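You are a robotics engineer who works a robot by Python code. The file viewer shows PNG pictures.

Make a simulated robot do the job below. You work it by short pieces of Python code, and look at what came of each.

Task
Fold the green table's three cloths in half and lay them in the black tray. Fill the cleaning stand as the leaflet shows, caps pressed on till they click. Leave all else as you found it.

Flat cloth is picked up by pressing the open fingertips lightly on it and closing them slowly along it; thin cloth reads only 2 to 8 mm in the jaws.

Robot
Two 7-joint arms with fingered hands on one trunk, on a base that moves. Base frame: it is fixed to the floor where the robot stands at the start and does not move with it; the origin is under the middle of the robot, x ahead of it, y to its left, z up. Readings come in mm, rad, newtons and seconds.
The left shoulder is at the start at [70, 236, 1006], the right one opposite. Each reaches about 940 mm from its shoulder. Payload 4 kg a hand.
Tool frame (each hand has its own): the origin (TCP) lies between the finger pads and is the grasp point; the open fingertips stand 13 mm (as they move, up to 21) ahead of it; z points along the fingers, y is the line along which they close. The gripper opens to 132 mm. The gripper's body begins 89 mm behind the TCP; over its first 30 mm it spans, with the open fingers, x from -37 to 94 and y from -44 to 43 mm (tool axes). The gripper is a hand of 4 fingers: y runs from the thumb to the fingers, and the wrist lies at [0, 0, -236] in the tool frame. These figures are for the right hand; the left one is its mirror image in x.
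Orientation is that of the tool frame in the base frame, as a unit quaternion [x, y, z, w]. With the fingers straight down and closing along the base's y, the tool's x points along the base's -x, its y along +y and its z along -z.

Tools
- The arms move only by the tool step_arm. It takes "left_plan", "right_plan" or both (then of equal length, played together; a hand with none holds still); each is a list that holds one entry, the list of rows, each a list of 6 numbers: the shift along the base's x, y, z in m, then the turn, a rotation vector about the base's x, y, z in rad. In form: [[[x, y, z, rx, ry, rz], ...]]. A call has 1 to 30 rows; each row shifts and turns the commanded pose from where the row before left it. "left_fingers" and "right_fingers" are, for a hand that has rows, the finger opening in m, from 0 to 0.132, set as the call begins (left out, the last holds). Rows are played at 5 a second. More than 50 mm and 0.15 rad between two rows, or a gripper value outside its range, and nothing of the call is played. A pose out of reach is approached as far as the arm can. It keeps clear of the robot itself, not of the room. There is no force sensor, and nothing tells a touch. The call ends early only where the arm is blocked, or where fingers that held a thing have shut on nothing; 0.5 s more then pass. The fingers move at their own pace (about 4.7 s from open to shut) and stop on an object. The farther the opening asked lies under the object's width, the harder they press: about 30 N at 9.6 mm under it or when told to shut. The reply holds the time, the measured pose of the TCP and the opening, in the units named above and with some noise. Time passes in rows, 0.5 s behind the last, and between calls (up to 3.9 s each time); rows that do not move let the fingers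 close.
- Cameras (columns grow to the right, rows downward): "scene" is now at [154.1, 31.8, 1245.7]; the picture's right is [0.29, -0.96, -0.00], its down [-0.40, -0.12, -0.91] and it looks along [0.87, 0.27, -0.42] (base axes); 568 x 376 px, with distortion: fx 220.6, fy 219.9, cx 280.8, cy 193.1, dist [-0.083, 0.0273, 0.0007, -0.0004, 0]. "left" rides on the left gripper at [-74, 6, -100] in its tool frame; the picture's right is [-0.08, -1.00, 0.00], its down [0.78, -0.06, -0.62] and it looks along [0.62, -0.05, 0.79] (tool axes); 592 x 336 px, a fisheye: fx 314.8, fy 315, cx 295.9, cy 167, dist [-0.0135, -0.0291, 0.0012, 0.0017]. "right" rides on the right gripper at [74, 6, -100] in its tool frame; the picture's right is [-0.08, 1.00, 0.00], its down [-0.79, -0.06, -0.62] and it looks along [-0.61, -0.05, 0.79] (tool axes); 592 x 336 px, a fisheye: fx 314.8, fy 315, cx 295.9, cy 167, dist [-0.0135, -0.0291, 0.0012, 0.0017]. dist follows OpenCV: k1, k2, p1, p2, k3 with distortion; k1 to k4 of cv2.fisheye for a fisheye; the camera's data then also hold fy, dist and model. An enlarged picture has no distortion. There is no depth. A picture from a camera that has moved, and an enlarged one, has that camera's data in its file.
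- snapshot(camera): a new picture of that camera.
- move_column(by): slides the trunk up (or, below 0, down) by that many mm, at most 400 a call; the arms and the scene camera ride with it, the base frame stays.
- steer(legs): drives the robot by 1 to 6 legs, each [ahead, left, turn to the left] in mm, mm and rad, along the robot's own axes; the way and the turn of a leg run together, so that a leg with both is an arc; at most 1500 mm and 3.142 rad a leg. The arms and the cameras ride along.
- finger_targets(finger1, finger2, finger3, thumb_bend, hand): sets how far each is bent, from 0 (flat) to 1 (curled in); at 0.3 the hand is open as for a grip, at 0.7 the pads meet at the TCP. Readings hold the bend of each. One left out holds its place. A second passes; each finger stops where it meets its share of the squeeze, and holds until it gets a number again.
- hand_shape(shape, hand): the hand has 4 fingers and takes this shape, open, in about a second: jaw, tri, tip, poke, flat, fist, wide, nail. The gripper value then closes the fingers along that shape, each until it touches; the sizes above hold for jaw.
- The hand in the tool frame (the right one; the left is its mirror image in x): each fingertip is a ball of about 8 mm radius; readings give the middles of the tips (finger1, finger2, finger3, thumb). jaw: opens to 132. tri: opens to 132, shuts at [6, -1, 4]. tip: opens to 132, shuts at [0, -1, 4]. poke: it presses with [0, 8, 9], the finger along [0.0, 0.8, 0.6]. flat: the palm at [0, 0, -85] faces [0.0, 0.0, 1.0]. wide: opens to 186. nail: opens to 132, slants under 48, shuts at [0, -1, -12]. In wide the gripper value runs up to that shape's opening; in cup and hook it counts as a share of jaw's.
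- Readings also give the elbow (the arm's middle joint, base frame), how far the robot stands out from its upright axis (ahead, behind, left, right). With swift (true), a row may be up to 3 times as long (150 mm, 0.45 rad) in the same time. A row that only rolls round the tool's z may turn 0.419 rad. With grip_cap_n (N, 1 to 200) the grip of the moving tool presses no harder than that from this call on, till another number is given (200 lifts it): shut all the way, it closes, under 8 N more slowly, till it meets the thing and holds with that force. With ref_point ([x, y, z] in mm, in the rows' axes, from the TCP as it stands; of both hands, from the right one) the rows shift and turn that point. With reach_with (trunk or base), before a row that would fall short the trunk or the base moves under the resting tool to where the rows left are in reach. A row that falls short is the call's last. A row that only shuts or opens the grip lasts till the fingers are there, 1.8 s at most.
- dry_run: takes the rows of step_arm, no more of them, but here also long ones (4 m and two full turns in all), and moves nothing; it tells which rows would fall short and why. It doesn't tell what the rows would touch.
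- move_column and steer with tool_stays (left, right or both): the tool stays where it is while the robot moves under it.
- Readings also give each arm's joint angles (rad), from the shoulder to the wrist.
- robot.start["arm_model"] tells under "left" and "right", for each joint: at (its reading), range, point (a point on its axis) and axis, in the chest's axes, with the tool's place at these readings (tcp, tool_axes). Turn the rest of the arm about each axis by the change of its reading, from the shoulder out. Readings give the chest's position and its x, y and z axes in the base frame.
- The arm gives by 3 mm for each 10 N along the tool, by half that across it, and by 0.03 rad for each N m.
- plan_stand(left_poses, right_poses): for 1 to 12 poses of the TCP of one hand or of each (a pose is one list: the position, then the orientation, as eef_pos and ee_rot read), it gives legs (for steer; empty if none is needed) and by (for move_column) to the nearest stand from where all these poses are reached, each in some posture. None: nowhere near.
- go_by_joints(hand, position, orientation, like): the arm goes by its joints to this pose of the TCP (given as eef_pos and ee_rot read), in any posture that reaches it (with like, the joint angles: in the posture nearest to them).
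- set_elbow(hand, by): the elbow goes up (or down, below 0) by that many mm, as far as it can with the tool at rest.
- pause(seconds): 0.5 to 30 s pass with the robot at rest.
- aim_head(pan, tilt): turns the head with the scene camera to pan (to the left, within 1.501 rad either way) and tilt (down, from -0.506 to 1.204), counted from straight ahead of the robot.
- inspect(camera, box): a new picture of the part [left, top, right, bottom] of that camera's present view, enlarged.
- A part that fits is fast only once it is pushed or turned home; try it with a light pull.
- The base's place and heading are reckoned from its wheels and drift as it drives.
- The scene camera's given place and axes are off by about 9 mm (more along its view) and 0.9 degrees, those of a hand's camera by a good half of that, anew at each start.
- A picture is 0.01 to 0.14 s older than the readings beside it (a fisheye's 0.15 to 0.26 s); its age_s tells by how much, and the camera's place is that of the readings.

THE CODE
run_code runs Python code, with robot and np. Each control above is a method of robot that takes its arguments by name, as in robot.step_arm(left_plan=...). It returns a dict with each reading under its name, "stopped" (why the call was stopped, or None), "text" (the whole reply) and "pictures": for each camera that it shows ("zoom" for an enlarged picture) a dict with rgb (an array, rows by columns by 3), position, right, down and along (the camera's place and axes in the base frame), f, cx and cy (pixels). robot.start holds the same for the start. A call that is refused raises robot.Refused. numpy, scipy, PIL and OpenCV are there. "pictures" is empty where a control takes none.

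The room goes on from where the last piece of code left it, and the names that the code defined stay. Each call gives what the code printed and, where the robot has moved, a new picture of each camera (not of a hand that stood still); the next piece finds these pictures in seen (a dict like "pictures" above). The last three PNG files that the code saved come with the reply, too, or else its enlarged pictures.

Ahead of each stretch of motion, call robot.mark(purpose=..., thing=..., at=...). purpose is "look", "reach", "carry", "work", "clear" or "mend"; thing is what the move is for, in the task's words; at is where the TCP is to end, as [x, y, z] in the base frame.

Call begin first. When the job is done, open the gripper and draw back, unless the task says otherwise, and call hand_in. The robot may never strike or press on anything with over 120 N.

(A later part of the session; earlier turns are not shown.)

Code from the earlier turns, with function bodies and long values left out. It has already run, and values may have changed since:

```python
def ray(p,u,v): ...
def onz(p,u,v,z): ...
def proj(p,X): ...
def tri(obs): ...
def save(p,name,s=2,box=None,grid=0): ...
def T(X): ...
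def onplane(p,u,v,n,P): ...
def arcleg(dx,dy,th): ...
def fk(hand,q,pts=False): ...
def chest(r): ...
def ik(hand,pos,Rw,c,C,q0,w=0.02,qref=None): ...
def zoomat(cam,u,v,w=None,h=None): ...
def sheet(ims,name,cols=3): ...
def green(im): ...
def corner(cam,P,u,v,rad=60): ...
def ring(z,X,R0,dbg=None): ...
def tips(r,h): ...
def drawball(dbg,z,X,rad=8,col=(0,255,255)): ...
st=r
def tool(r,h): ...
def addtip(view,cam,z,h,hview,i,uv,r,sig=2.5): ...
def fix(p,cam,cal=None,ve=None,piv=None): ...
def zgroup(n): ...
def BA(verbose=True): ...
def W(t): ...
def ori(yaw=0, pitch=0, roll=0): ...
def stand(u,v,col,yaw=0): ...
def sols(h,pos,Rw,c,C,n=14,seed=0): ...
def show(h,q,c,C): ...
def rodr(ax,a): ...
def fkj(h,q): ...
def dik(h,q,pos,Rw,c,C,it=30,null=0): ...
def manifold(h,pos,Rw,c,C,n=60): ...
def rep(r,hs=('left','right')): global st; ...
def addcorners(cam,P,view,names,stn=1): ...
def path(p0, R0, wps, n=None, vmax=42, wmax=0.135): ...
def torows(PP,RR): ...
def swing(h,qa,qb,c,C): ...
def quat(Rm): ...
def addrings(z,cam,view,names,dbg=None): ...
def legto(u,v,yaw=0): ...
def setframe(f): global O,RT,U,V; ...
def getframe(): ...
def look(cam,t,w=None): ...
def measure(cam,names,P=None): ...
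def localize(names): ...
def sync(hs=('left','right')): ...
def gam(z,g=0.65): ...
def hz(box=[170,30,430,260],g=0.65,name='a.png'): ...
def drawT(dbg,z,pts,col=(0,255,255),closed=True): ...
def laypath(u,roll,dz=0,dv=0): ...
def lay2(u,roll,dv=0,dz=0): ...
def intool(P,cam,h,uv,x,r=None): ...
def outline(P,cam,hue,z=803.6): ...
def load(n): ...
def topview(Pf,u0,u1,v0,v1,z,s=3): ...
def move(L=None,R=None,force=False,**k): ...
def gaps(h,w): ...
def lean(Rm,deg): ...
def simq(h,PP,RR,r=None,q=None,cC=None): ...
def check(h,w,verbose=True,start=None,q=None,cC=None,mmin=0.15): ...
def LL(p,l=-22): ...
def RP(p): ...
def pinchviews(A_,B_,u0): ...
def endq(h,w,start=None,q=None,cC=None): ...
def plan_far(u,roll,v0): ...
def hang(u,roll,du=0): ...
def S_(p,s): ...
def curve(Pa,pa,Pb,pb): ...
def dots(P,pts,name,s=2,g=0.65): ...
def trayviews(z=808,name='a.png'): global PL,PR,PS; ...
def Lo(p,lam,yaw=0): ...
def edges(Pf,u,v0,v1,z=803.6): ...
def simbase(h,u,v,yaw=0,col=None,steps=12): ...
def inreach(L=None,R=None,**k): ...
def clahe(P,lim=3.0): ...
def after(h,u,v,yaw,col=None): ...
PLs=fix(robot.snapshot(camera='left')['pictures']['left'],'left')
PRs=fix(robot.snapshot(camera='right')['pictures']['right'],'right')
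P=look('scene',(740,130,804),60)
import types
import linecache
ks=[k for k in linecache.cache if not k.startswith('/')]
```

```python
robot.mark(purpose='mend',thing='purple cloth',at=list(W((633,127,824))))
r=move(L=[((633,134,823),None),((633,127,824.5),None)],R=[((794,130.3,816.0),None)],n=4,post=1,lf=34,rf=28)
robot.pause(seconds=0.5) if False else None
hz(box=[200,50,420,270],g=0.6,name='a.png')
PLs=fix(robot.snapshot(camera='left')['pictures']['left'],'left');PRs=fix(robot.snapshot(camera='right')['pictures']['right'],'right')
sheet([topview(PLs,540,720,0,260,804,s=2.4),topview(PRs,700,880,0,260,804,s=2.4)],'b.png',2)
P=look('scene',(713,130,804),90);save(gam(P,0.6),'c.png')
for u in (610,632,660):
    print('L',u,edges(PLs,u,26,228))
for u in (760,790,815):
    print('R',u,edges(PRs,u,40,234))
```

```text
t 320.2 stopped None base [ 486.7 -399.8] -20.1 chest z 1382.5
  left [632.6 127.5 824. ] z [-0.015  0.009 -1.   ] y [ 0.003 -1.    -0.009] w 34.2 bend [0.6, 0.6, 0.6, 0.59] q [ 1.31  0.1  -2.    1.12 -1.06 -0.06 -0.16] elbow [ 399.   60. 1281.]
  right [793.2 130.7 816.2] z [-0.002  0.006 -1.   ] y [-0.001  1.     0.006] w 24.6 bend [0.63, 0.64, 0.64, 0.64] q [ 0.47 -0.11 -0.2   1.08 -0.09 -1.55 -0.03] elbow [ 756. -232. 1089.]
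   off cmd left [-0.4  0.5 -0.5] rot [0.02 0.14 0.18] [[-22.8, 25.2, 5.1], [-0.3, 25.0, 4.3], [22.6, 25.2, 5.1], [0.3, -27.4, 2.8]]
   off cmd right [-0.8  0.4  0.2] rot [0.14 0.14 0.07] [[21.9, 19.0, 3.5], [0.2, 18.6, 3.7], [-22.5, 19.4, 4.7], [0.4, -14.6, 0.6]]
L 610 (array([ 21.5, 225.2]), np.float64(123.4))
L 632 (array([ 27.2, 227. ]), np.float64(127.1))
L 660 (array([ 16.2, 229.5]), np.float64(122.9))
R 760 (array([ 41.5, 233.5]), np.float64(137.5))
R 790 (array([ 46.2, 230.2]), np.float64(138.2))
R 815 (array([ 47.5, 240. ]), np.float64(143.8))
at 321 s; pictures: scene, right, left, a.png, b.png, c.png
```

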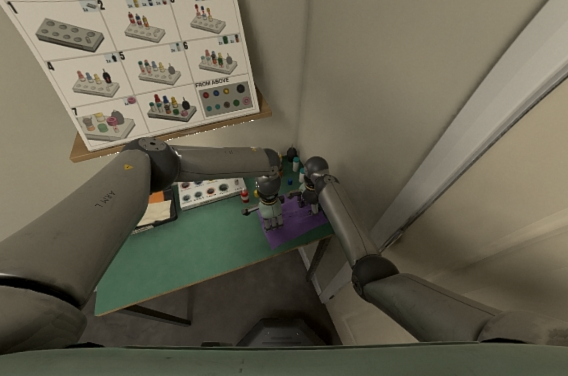

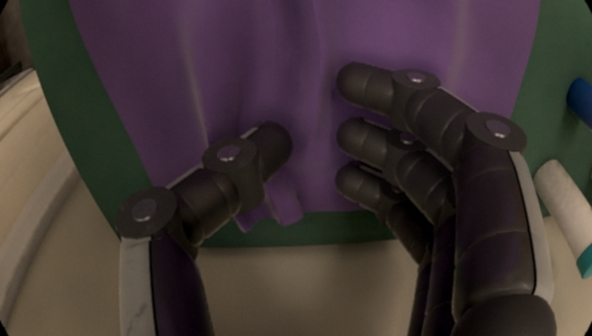

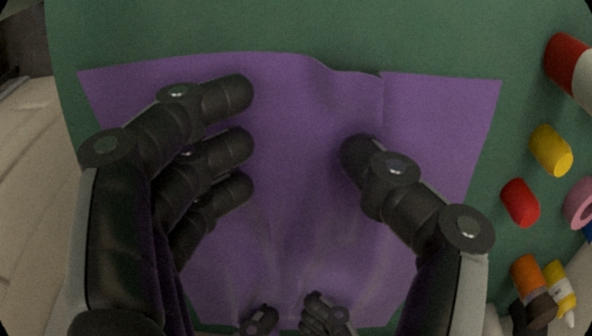

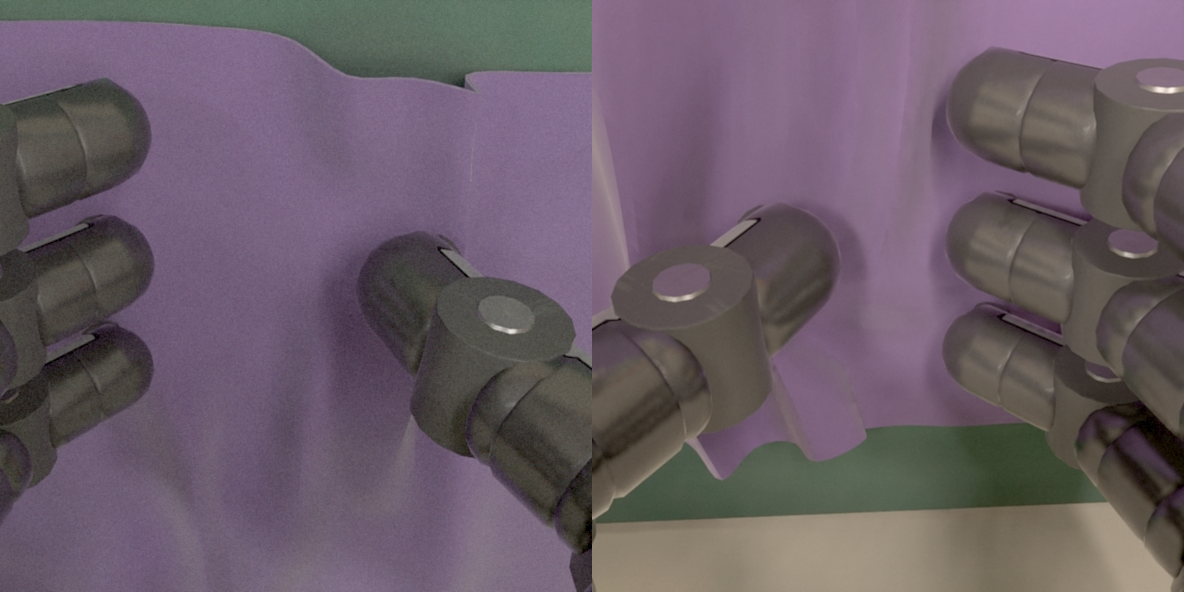

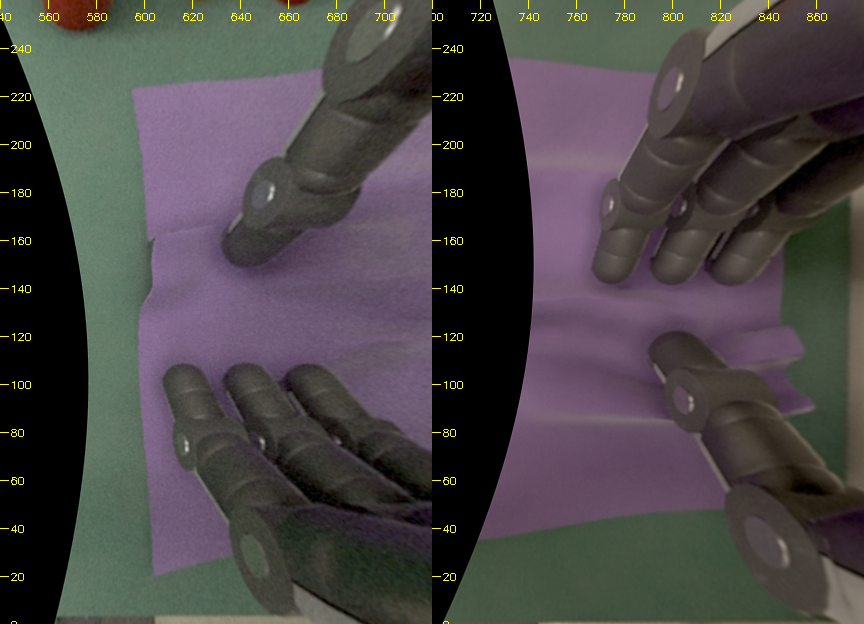

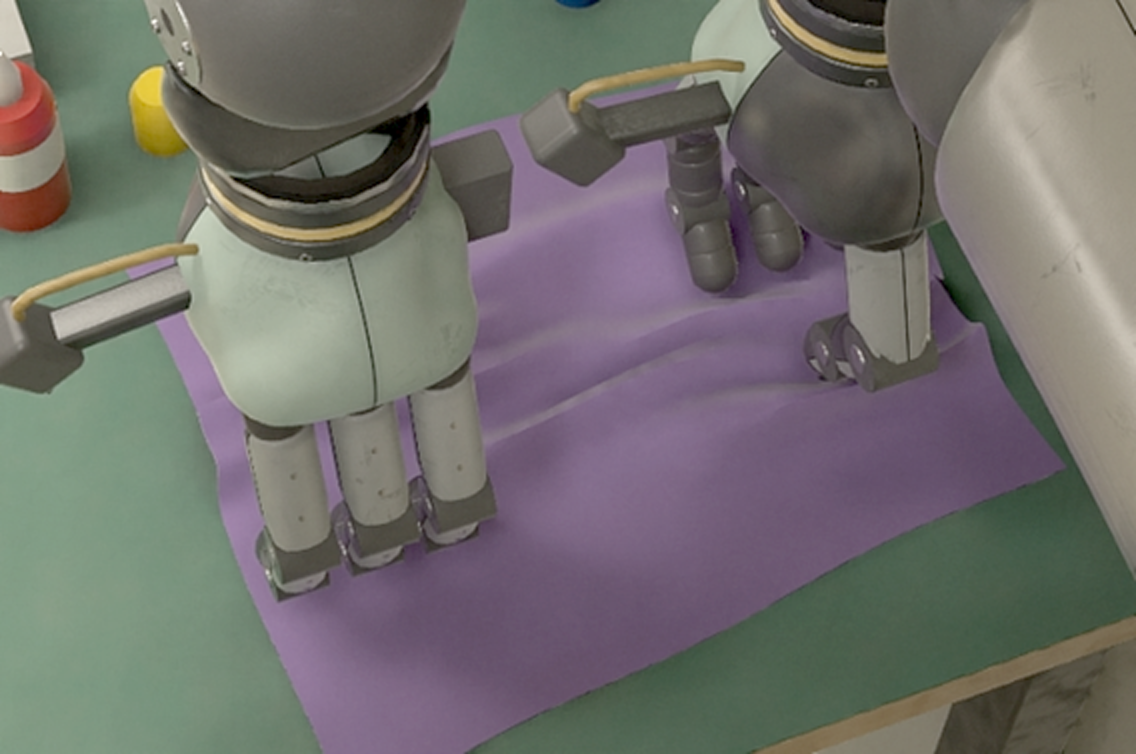

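```python
robot.mark(purpose='mend',thing='purple cloth',at=list(W((794,138,815.3))))
r=move(L=[((633,127.5,824.5),None)],R=[((794,131,822),None),((794,134,825),None)],n=2)
r=move(L=[((633,128.5,824),None),((633,129,821),None)],R=[((794,137.5,825),None),((794,138,821),None)],n=4,lf=58,rf=54)
hz(box=[150,10,470,330],g=0.6,name='a.png')
PLs=fix(robot.snapshot(camera='left')['pictures']['left'],'left');PRs=fix(robot.snapshot(camera='right')['pictures']['right'],'right')
sheet([topview(PLs,540,720,0,260,804,s=2.4),topview(PRs,700,880,0,260,804,s=2.4)],'b.png',2)
for u in (610,632,660):
    print('L',u,edges(PLs,u,26,228))
for u in (760,790,815):
    print('R',u,edges(PRs,u,40,234))
```

```text
t 321.6 stopped None base [ 486.7 -399.8] -20.1 chest z 1382.5
  left [632.7 127.2 824.1] z [-0.013  0.011 -1.   ] y [ 0.003 -1.    -0.011] w 34.2 bend [0.6, 0.6, 0.6, 0.59] q [ 1.31  0.1  -2.    1.12 -1.06 -0.06 -0.16] elbow [ 398.   59. 1281.]
  right [793.5 133.9 825.2] z [-0.002  0.006 -1.   ] y [-0.001  1.     0.006] w 27.7 bend [0.61, 0.61, 0.61, 0.61] q [ 0.48 -0.11 -0.2   1.1  -0.09 -1.57 -0.03] elbow [ 757. -229. 1091.]
   off cmd left [-0.3 -0.3 -0.4] rot [0.14 0.03 0.18] [[-22.8, 25.2, 5.1], [-0.3, 25.0, 4.3], [22.6, 25.2, 5.1], [0.3, -27.4, 2.8]]
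   off cmd right [-0.5 -0.1  0.2] rot [0.14 0.14 0.07] [[22.5, 21.8, 6.0], [0.2, 21.7, 6.3], [-23.8, 21.9, 6.1], [-0.1, -24.5, 2.8]]
t 322.7 stopped None base [ 486.7 -399.8] -20.1 chest z 1382.5
  left [632.7 129.2 820.8] z [-0.013  0.009 -1.   ] y [ 0.003 -1.    -0.009] w 56.7 bend [0.53, 0.53, 0.53, 0.53] q [ 1.31  0.1  -2.    1.1  -1.06 -0.05 -0.17] elbow [ 400.   59. 1279.]
  right [792.9 138.5 821.3] z [-0.002  0.006 -1.   ] y [-0.001  1.     0.006] w 52.1 bend [0.54, 0.54, 0.54, 0.54] q [ 0.5  -0.11 -0.2   1.06 -0.09 -1.55 -0.03] elbow [ 757. -224. 1094.]
   off cmd left [-0.3  0.2 -0.2] rot [0.03 0.02 0.18] [[-22.5, 37.2, 5.0], [0.3, 35.3, 4.7], [23.3, 35.8, 5.3], [0.0, -38.5, 1.9]]
   off cmd right [-1.1  0.5  0.3] rot [0.14 0.14 0.07] [[23.0, 35.4, 5.9], [0.2, 34.5, 6.0], [-23.9, 34.5, 5.4], [0.2, -36.7, 3.7]]
L 610 (array([ 28. , 223.8]), np.float64(125.9))
L 632 (array([ 38.2, 225.5]), np.float64(131.9))
L 660 (array([ 23. , 228.5]), np.float64(125.8))
R 760 (array([ 42.8, 232.5]), np.float64(137.6))
R 790 (array([ 46.8, 224.2]), np.float64(135.5))
R 815 (array([ 47.5, 245. ]), np.float64(146.2))
at 323 s; pictures: scene, right, left, a.png, b.png
```

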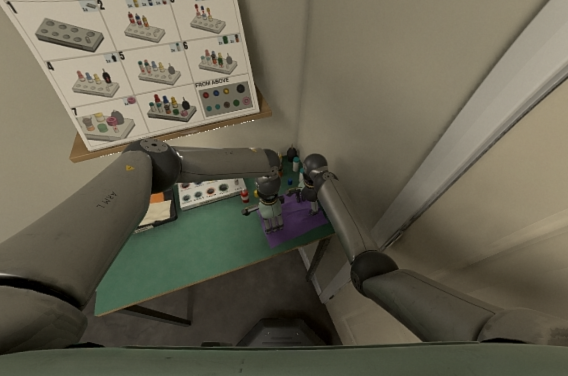

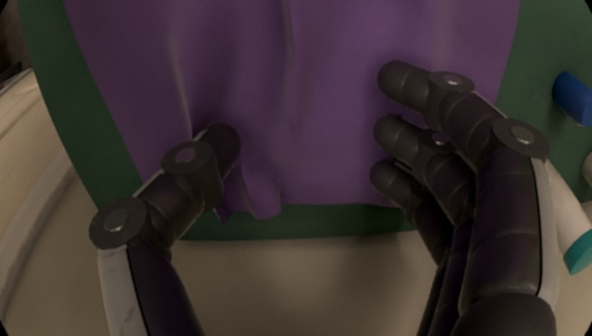

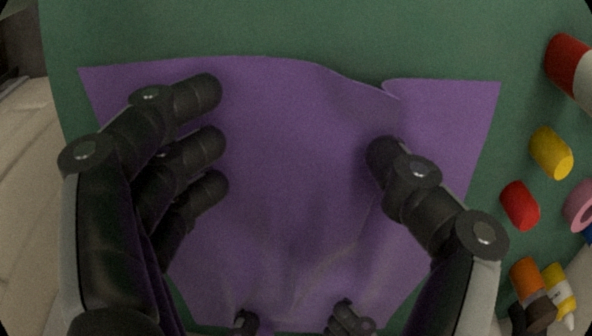

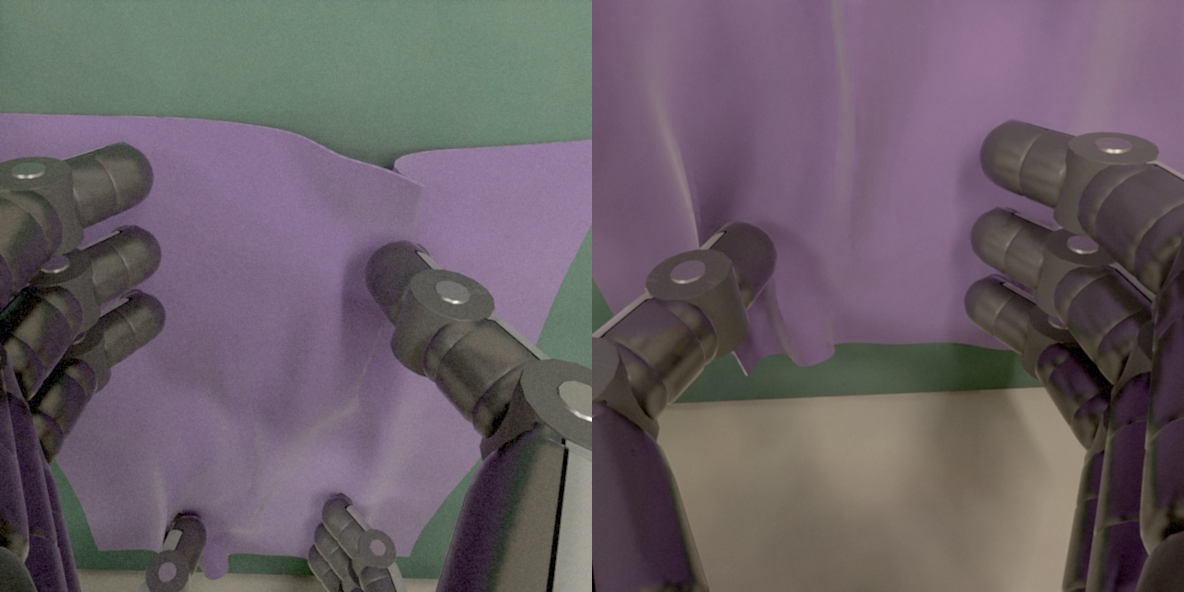

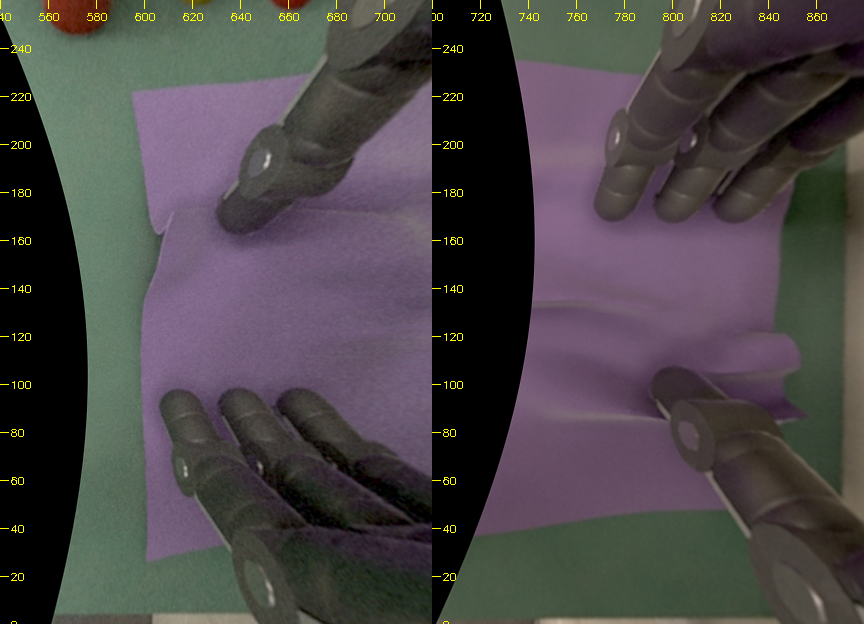

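```python
robot.mark(purpose='mend',thing='purple cloth',at=list(W((794,138,815.4))))
r=move(L=[((633,130,815.2),None)],R=[((794,138,815.4),None)],n=2)
r=move(L=[((633,130,815.3),None)],R=[((794,138,815.5),None)],n=1,post=11,lf=0,rf=0,cap=7)
hz(box=[200,50,420,270],g=0.6,name='a.png')
PLs=fix(robot.snapshot(camera='left')['pictures']['left'],'left');PRs=fix(robot.snapshot(camera='right')['pictures']['right'],'right')
sheet([topview(PLs,540,720,0,260,804,s=2.4),topview(PRs,700,880,0,260,804,s=2.4)],'b.png',2)
P=look('scene',(713,130,804),90);save(gam(P,0.6),'c.png')
```

```text
t 323.7 stopped None base [ 486.7 -399.8] -20.1 chest z 1382.8
  left [632.  129.8 817.4] z [-0.013  0.007 -1.   ] y [ 0.003 -1.    -0.007] w 56.9 bend [0.53, 0.53, 0.53, 0.53] q [ 1.3   0.09 -2.01  1.08 -1.05 -0.04 -0.18] elbow [ 402.   57. 1277.]
  right [793.  138.5 817.6] z [-0.003  0.01  -1.   ] y [-0.001  1.     0.01 ] w 52.3 bend [0.54, 0.54, 0.54, 0.54] q [ 0.5  -0.11 -0.2   1.04 -0.09 -1.54 -0.03] elbow [ 757. -224. 1095.]
   off cmd left [-1.  -0.2  2.2] rot [-0.09  0.02  0.18] [[-22.5, 37.2, 5.0], [-0.1, 37.0, 5.0], [22.4, 37.4, 4.4], [0.0, -38.5, 1.9]]
   off cmd right [-1.   0.5  2.2] rot [0.36 0.15 0.07] [[23.0, 34.0, 6.0], [0.2, 34.5, 6.0], [-23.9, 34.5, 5.4], [0.2, -36.7, 3.7]]
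t 329.2 stopped None base [ 486.7 -399.8] -20.1 chest z 1382.6
  left [632.8 129.6 817.2] z [-0.015  0.007 -1.   ] y [ 0.003 -1.    -0.007] w 5.2 bend [0.59, 0.65, 0.71, 0.7] q [ 1.3   0.09 -2.01  1.08 -1.05 -0.04 -0.18] elbow [ 403.   57. 1276.]
  right [792.9 138.5 817. ] z [-0.003  0.01  -1.   ] y [-0.001  1.     0.01 ] w 1.9 bend [0.74, 0.73, 0.74, 0.65] q [ 0.5  -0.11 -0.2   1.04 -0.09 -1.54 -0.03] elbow [ 757. -222. 1095.]
   off cmd left [-0.2 -0.4  1.9] rot [-0.09  0.13  0.18] [[-23.2, 25.9, 5.3], [0.0, 16.3, 4.6], [22.1, 6.5, 3.9], [0.1, -0.9, 2.0]]
   off cmd right [-1.1  0.5  1.5] rot [0.36 0.15 0.07] [[23.0, -1.3, 4.0], [-0.8, -0.3, 5.1], [-22.7, -3.8, 4.5], [-0.2, -15.9, 3.2]]
at 329 s; pictures: scene, right, left, a.png, b.png, c.png
```

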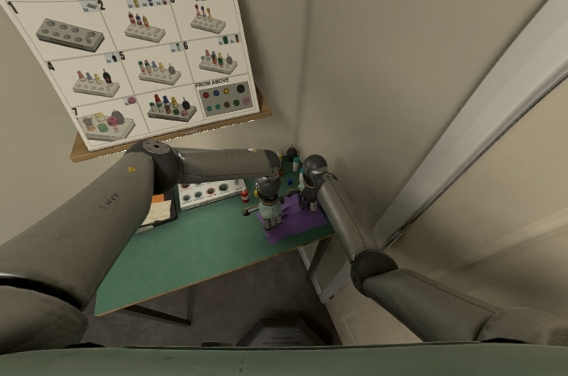

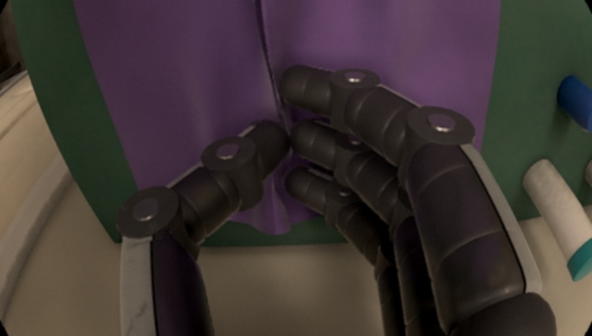

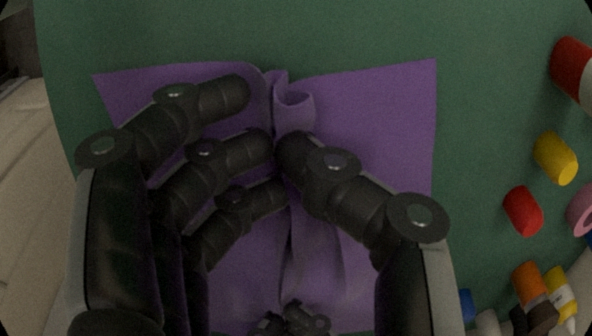

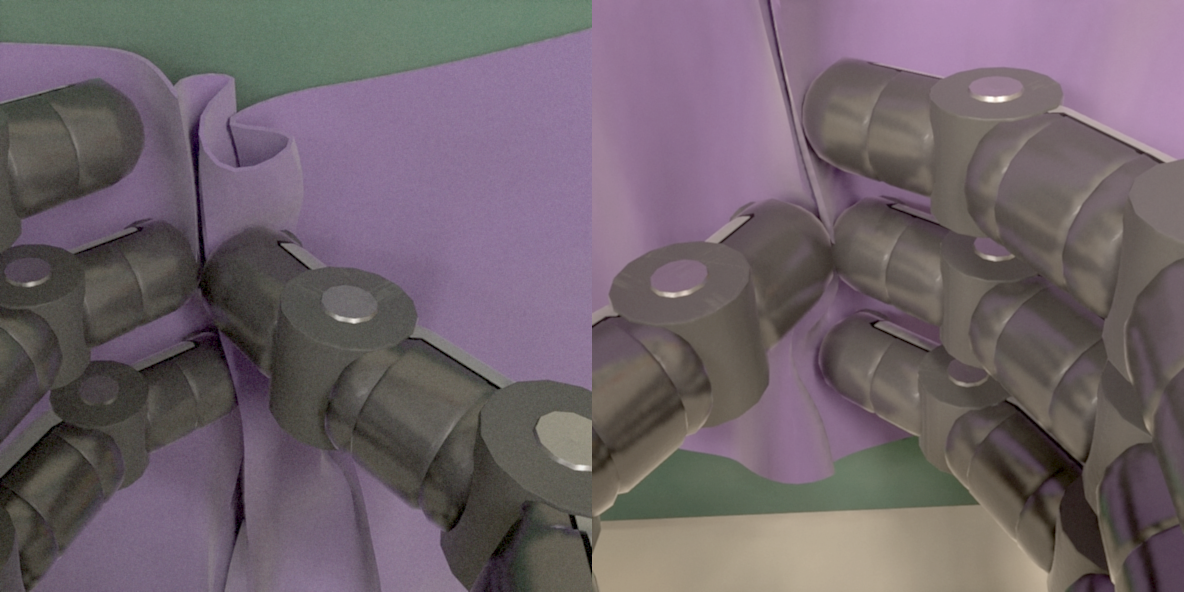

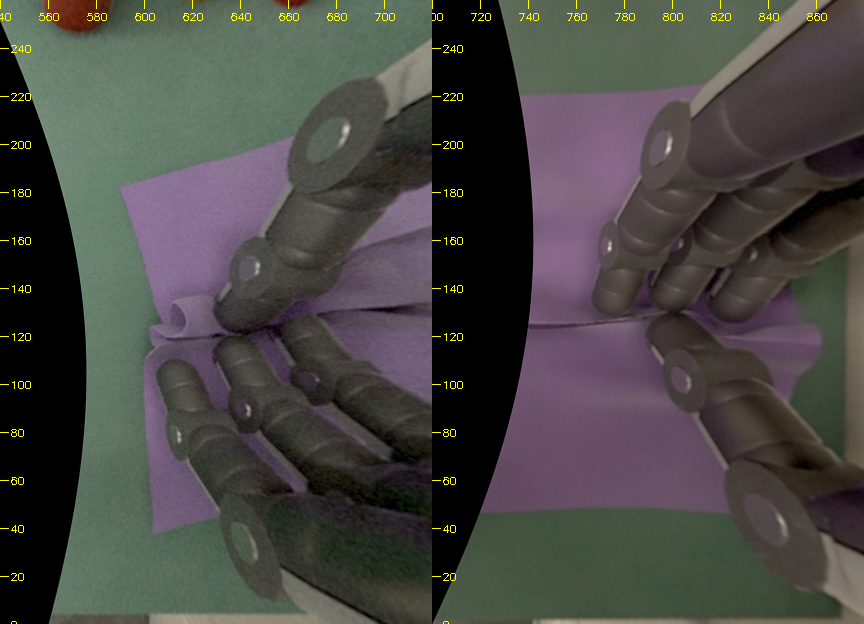

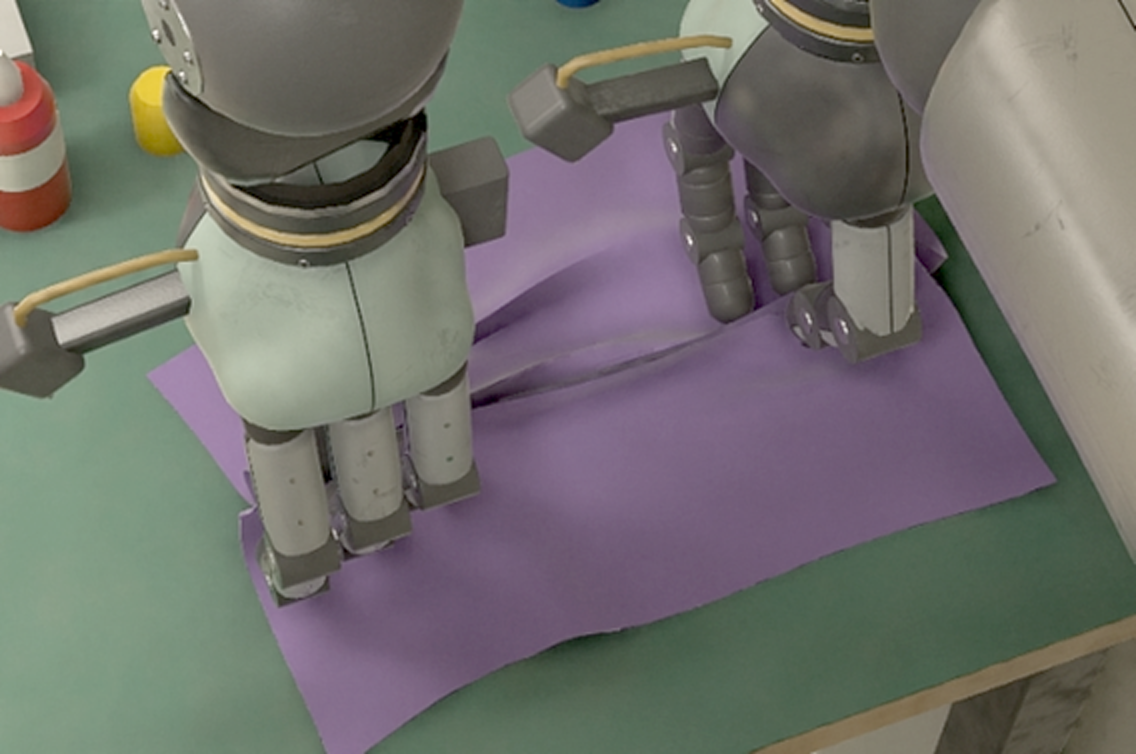

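```python
robot.mark(purpose='carry',thing='purple cloth',at=list(W((794,138,830))))
r=move(L=[((633,130,834),None)],R=[((794,138,828),None)],n=5,post=1,cap=8)
hz(box=[200,50,420,270],g=0.6,name='a.png')
PLs=fix(robot.snapshot(camera='left')['pictures']['left'],'left');PRs=fix(robot.snapshot(camera='right')['pictures']['right'],'right')
sheet([topview(PLs,540,720,0,260,804,s=2.4),topview(PRs,700,880,0,260,804,s=2.4)],'b.png',2)
P=look('scene',(713,130,804),90);save(gam(P,0.6),'c.png')
```

```text
t 330.6 stopped None base [ 486.7 -399.8] -20.1 chest z 1382.6
  left [632.9 130.5 834.1] z [-0.013  0.011 -1.   ] y [ 0.003 -1.    -0.011] w 4.0 bend [0.61, 0.65, 0.72, 0.7] q [ 1.33  0.11 -1.99  1.13 -1.08 -0.05 -0.16] elbow [ 397.   62. 1287.]
  right [793.  138.5 828.1] z [-0.003  0.008 -1.   ] y [-0.001  1.     0.008] w 1.5 bend [0.74, 0.72, 0.75, 0.65] q [ 0.49 -0.11 -0.2   1.08 -0.09 -1.57 -0.03] elbow [ 756. -224. 1094.]
   off cmd left [-0.1  0.5  0.1] rot [0.14 0.03 0.18] [[-22.7, 23.5, 4.1], [0.0, 16.3, 4.6], [23.5, 5.3, 4.3], [0.0, -0.2, -0.1]]
   off cmd right [-1.   0.5  0.1] rot [0.25 0.14 0.07] [[23.3, -1.7, 2.4], [0.2, 0.8, 4.7], [-22.1, -5.7, 3.1], [0.5, -14.4, 1.7]]
at 332 s; pictures: scene, right, left, a.png, b.png, c.png
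```

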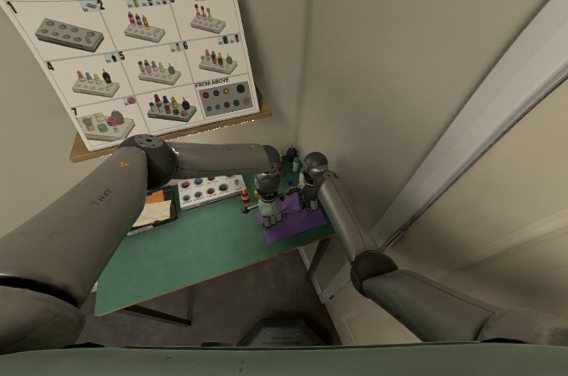

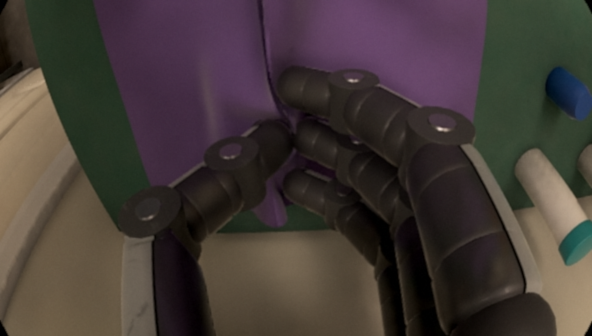

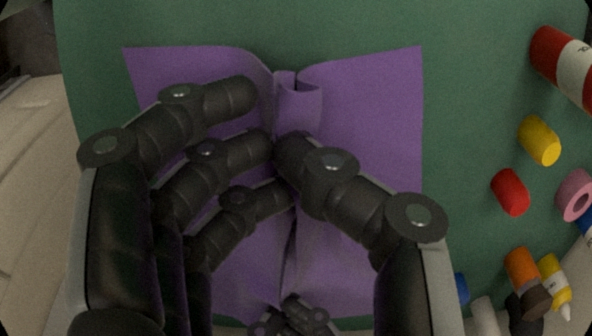

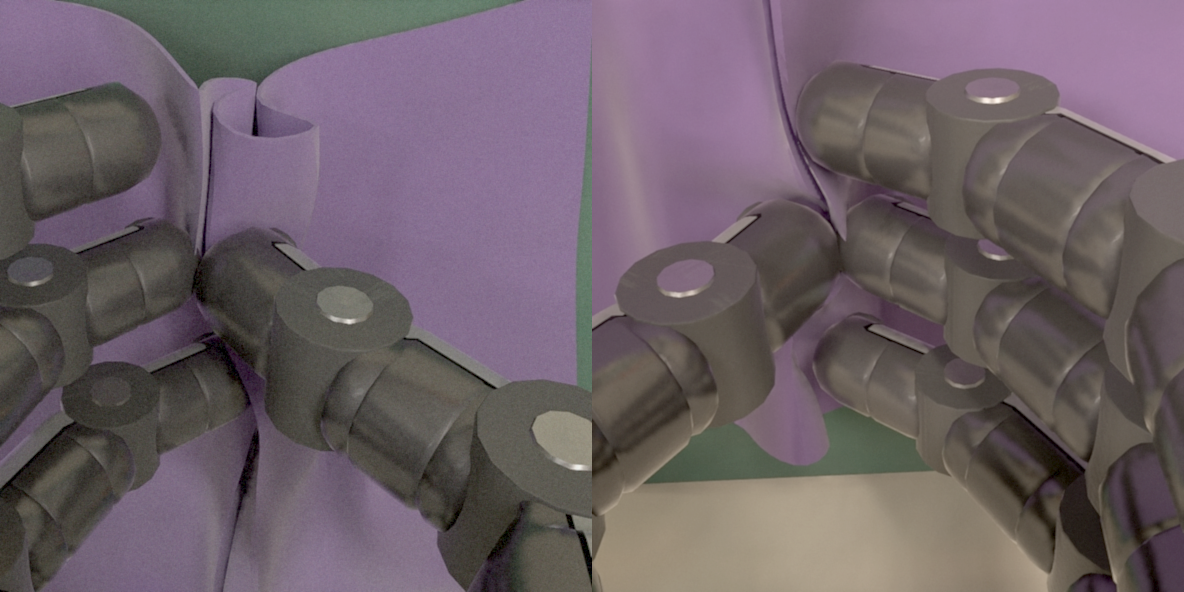

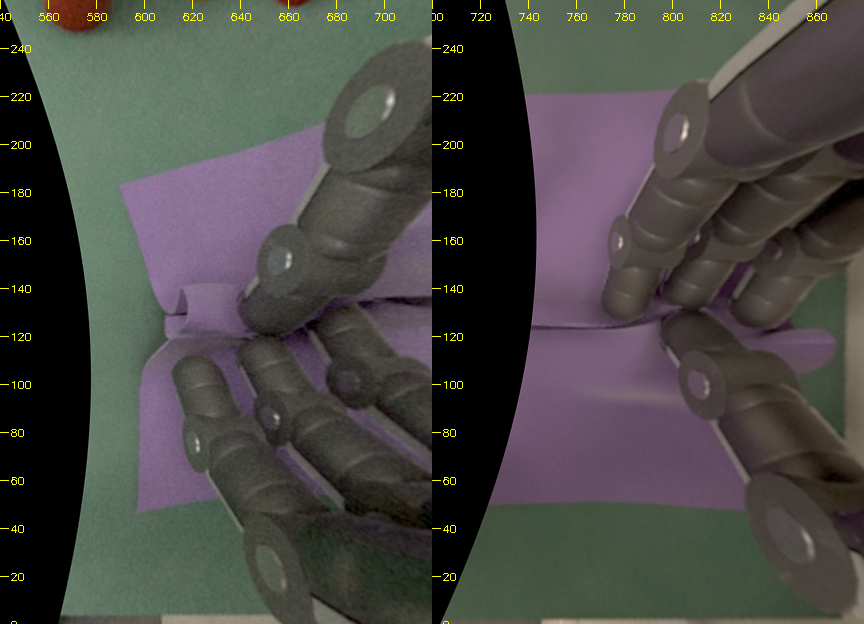

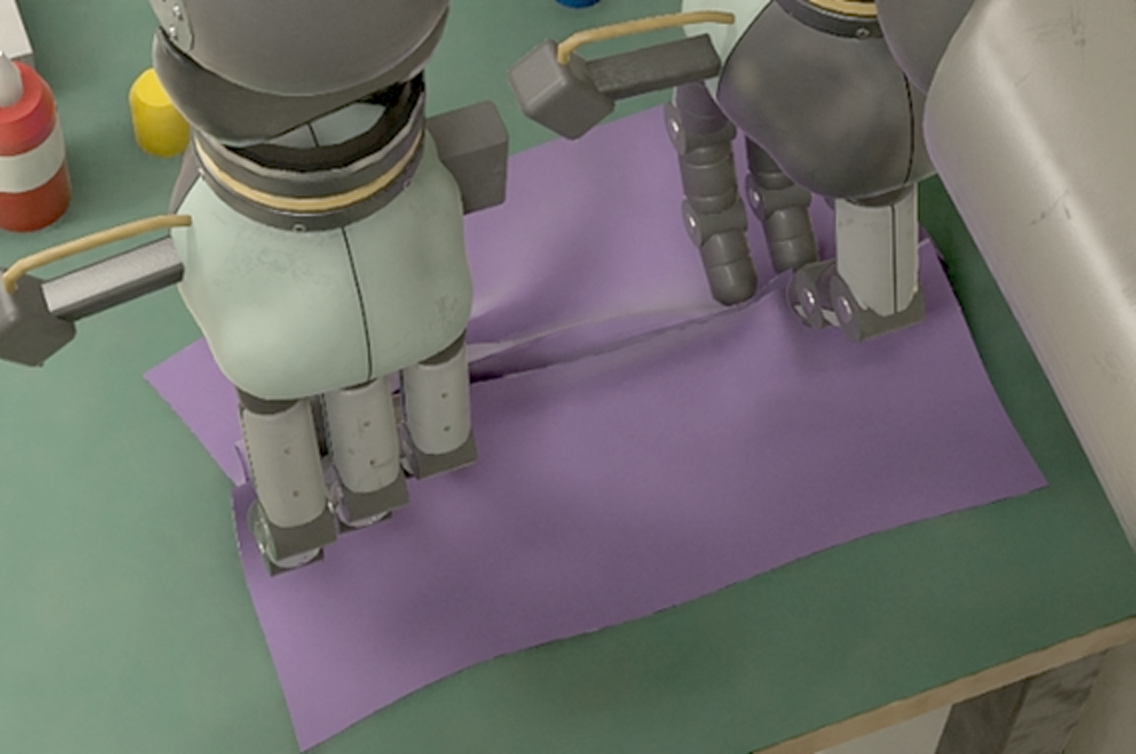

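```python
robot.mark(purpose='carry',thing='purple cloth',at=list(W((793,137,868))))
r=move(L=[((634,131,868),None)],R=[((793,137,868),None)],n=7,post=1)
hz(box=[130,0,466,336],g=0.6,name='a.png')
PLs=fix(robot.snapshot(camera='left')['pictures']['left'],'left');PRs=fix(robot.snapshot(camera='right')['pictures']['right'],'right')
sheet([topview(PLs,540,720,0,260,804,s=2.4),topview(PRs,700,880,0,260,804,s=2.4)],'b.png',2)
P=look('scene',(713,130,824),90);save(gam(P,0.6),'c.png')
```

```text
t 333.9 stopped None base [ 486.7 -399.8] -20.1 chest z 1382.4
  left [633.6 131.4 868.6] z [-0.013  0.011 -1.   ] y [ 0.001 -1.    -0.011] w 4.0 bend [0.61, 0.65, 0.72, 0.7] q [ 1.4   0.14 -1.98  1.23 -1.12 -0.04 -0.1 ] elbow [ 389.   70. 1311.]
  right [792.9 137.6 868.5] z [-0.003  0.008 -1.   ] y [-0.001  1.     0.008] w 1.3 bend [0.74, 0.72, 0.75, 0.65] q [ 0.48 -0.12 -0.19  1.2  -0.1  -1.69 -0.03] elbow [ 754. -226. 1092.]
   off cmd left [-0.4  0.4  0.6] rot [0.14 0.03 0.07] [[-22.7, 23.5, 4.1], [0.0, 16.3, 4.6], [23.1, 3.7, 3.7], [0.0, -0.2, -0.1]]
   off cmd right [-0.1  0.6  0.5] rot [0.25 0.14 0.07] [[23.3, -1.7, 2.4], [0.2, 0.8, 4.7], [-22.1, -5.7, 3.1], [0.5, -14.4, 1.7]]
at 337 s; pictures: scene, right, left, a.png, b.png, c.png
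```

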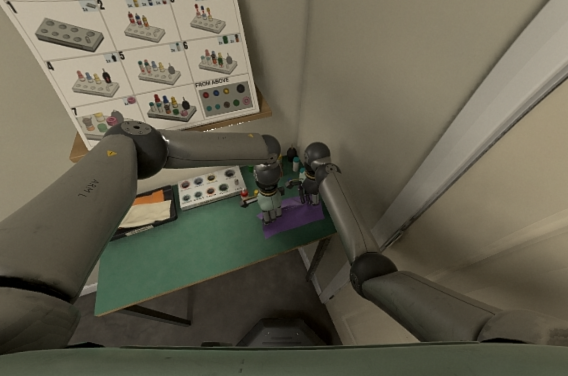

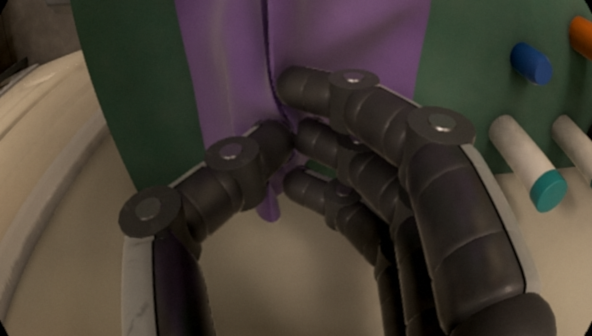

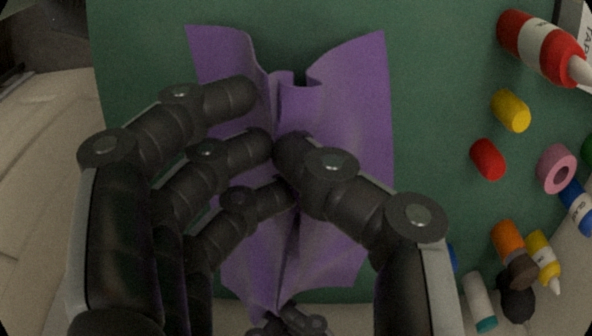

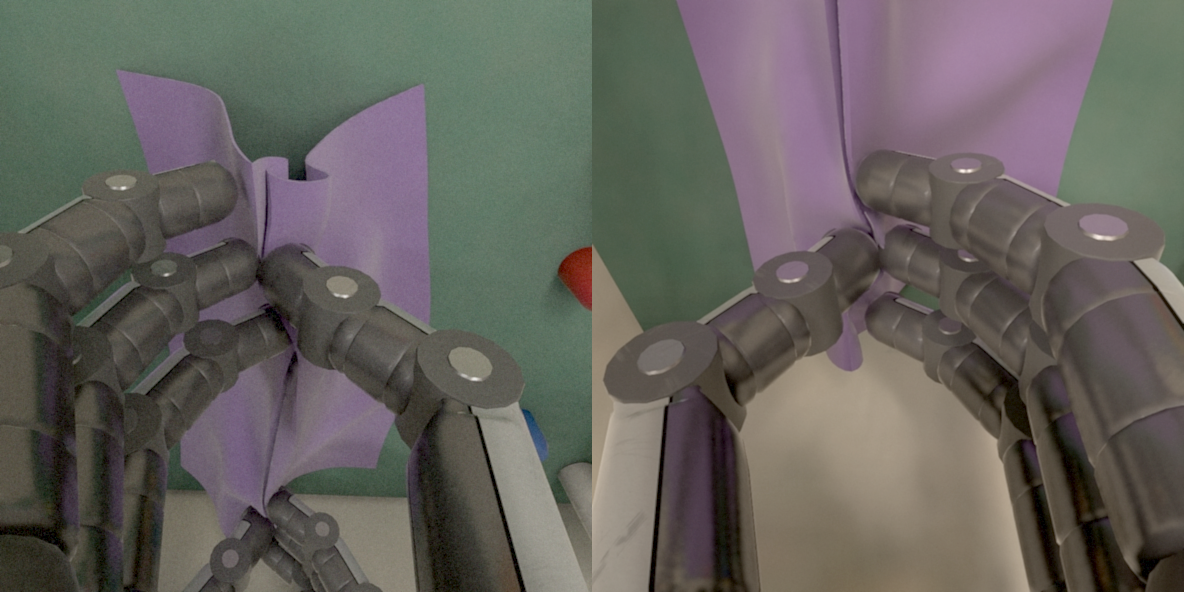

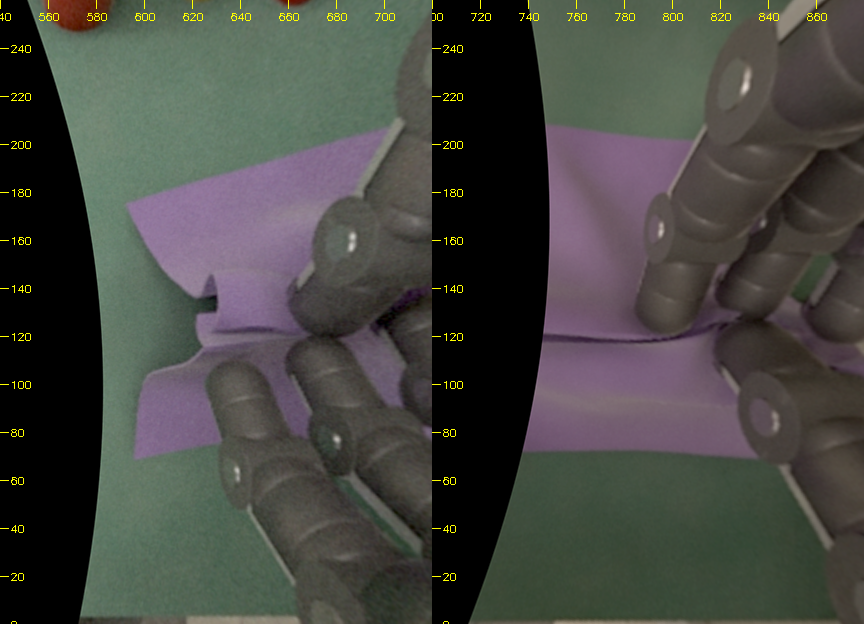

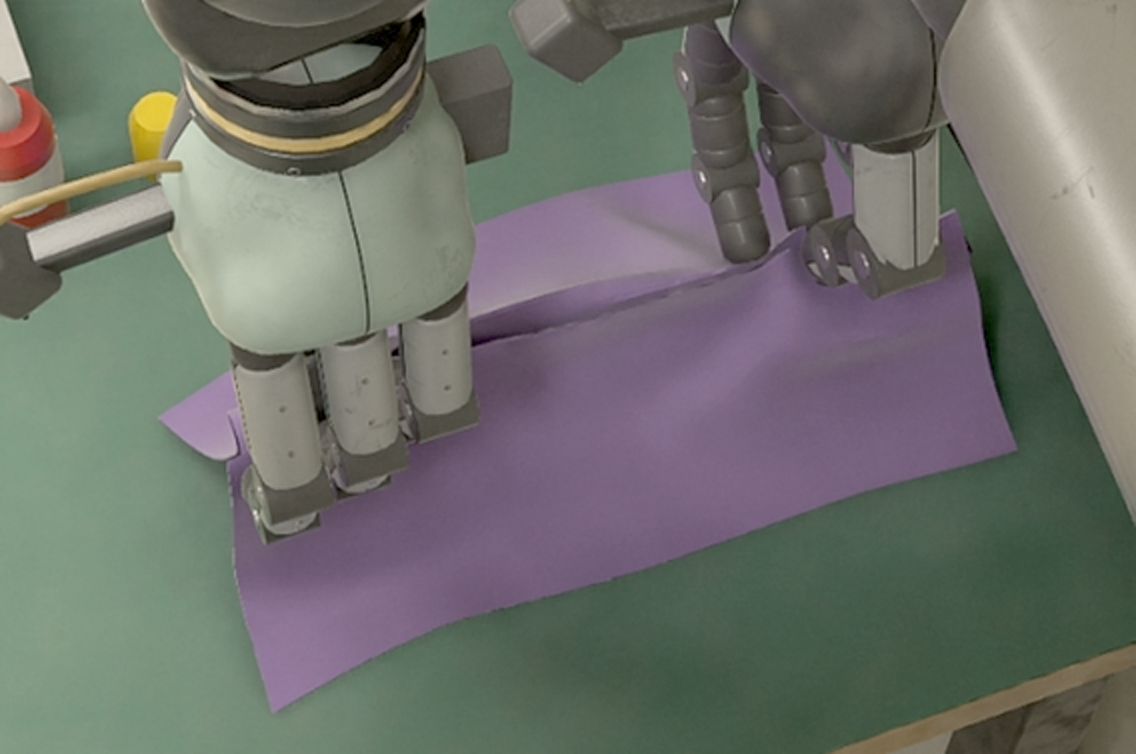

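```python
Lw=[((622,142,903),ori(-5,9,180)),((579,176,942),ori(-20,23,180))]
Rw=[((780,134,903),ori(-5,9,0)),((729,121,942),ori(-20,23,0))]
if check('left',Lw) and check('right',Rw) and inreach(L=Lw,R=Rw,vmax=20,wmax=.08):
    robot.mark(purpose='carry',thing='purple cloth',at=list(W(Rw[-1][0])))
    r=move(L=Lw,R=Rw,vmax=20,wmax=.08,post=1)
    hz([60,0,480,336]);PS=look('scene',(660,150,880),120);save(gam(PS,.7),'b.png',1.8)
```

```text
left OK shelf gap 100, wall gap 240, err 0.1, margin 0.35 (j5) end [ 1.59  0.43 -2.08  1.75 -0.95 -0.46 -0.3 ] marg 0.48 elbow [ 292.   94. 1374.] j5 [ 539.   96. 1237.]
right OK shelf gap 163, wall gap 85, err 0.1, margin 0.28 (j2) end [ 0.3   0.08 -0.61  1.73  0.15 -1.61  0.47] marg 0.40 elbow [ 787. -299. 1058.] j5 [ 709.  -37. 1129.]
every row is in reach
t 344.0 stopped None base [ 486.7 -399.8] -20.1 chest z 1382.3
  left [578.  176.2 942.2] z [ 0.129  0.369 -0.92 ] y [-0.31  -0.867 -0.391] w 3.8 bend [0.61, 0.65, 0.72, 0.7] q [ 1.58  0.44 -2.07  1.76 -0.98 -0.47 -0.29] elbow [ 290.   92. 1372.]
  right [728.4 121.9 942.4] z [ 0.135  0.362 -0.922] y [0.31  0.868 0.386] w 1.1 bend [0.74, 0.72, 0.75, 0.65] q [ 0.31  0.08 -0.62  1.74  0.15 -1.62  0.47] elbow [ 787. -300. 1059.]
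   off cmd left [-1.   0.2  0.2] rot [0.05 0.11 0.38] [[-22.7, 23.5, 4.1], [0.0, 16.3, 4.6], [23.1, 3.7, 3.7], [0.0, -0.2, -0.1]]
   off cmd right [-0.6  0.9  0.4] rot [-0.34 -0.17  0.21] [[23.3, -1.7, 2.4], [0.2, 0.8, 4.7], [-22.1, -5.7, 3.1], [0.5, -14.4, 1.7]]
at 345 s; pictures: scene, right, left, a.png, b.png
```

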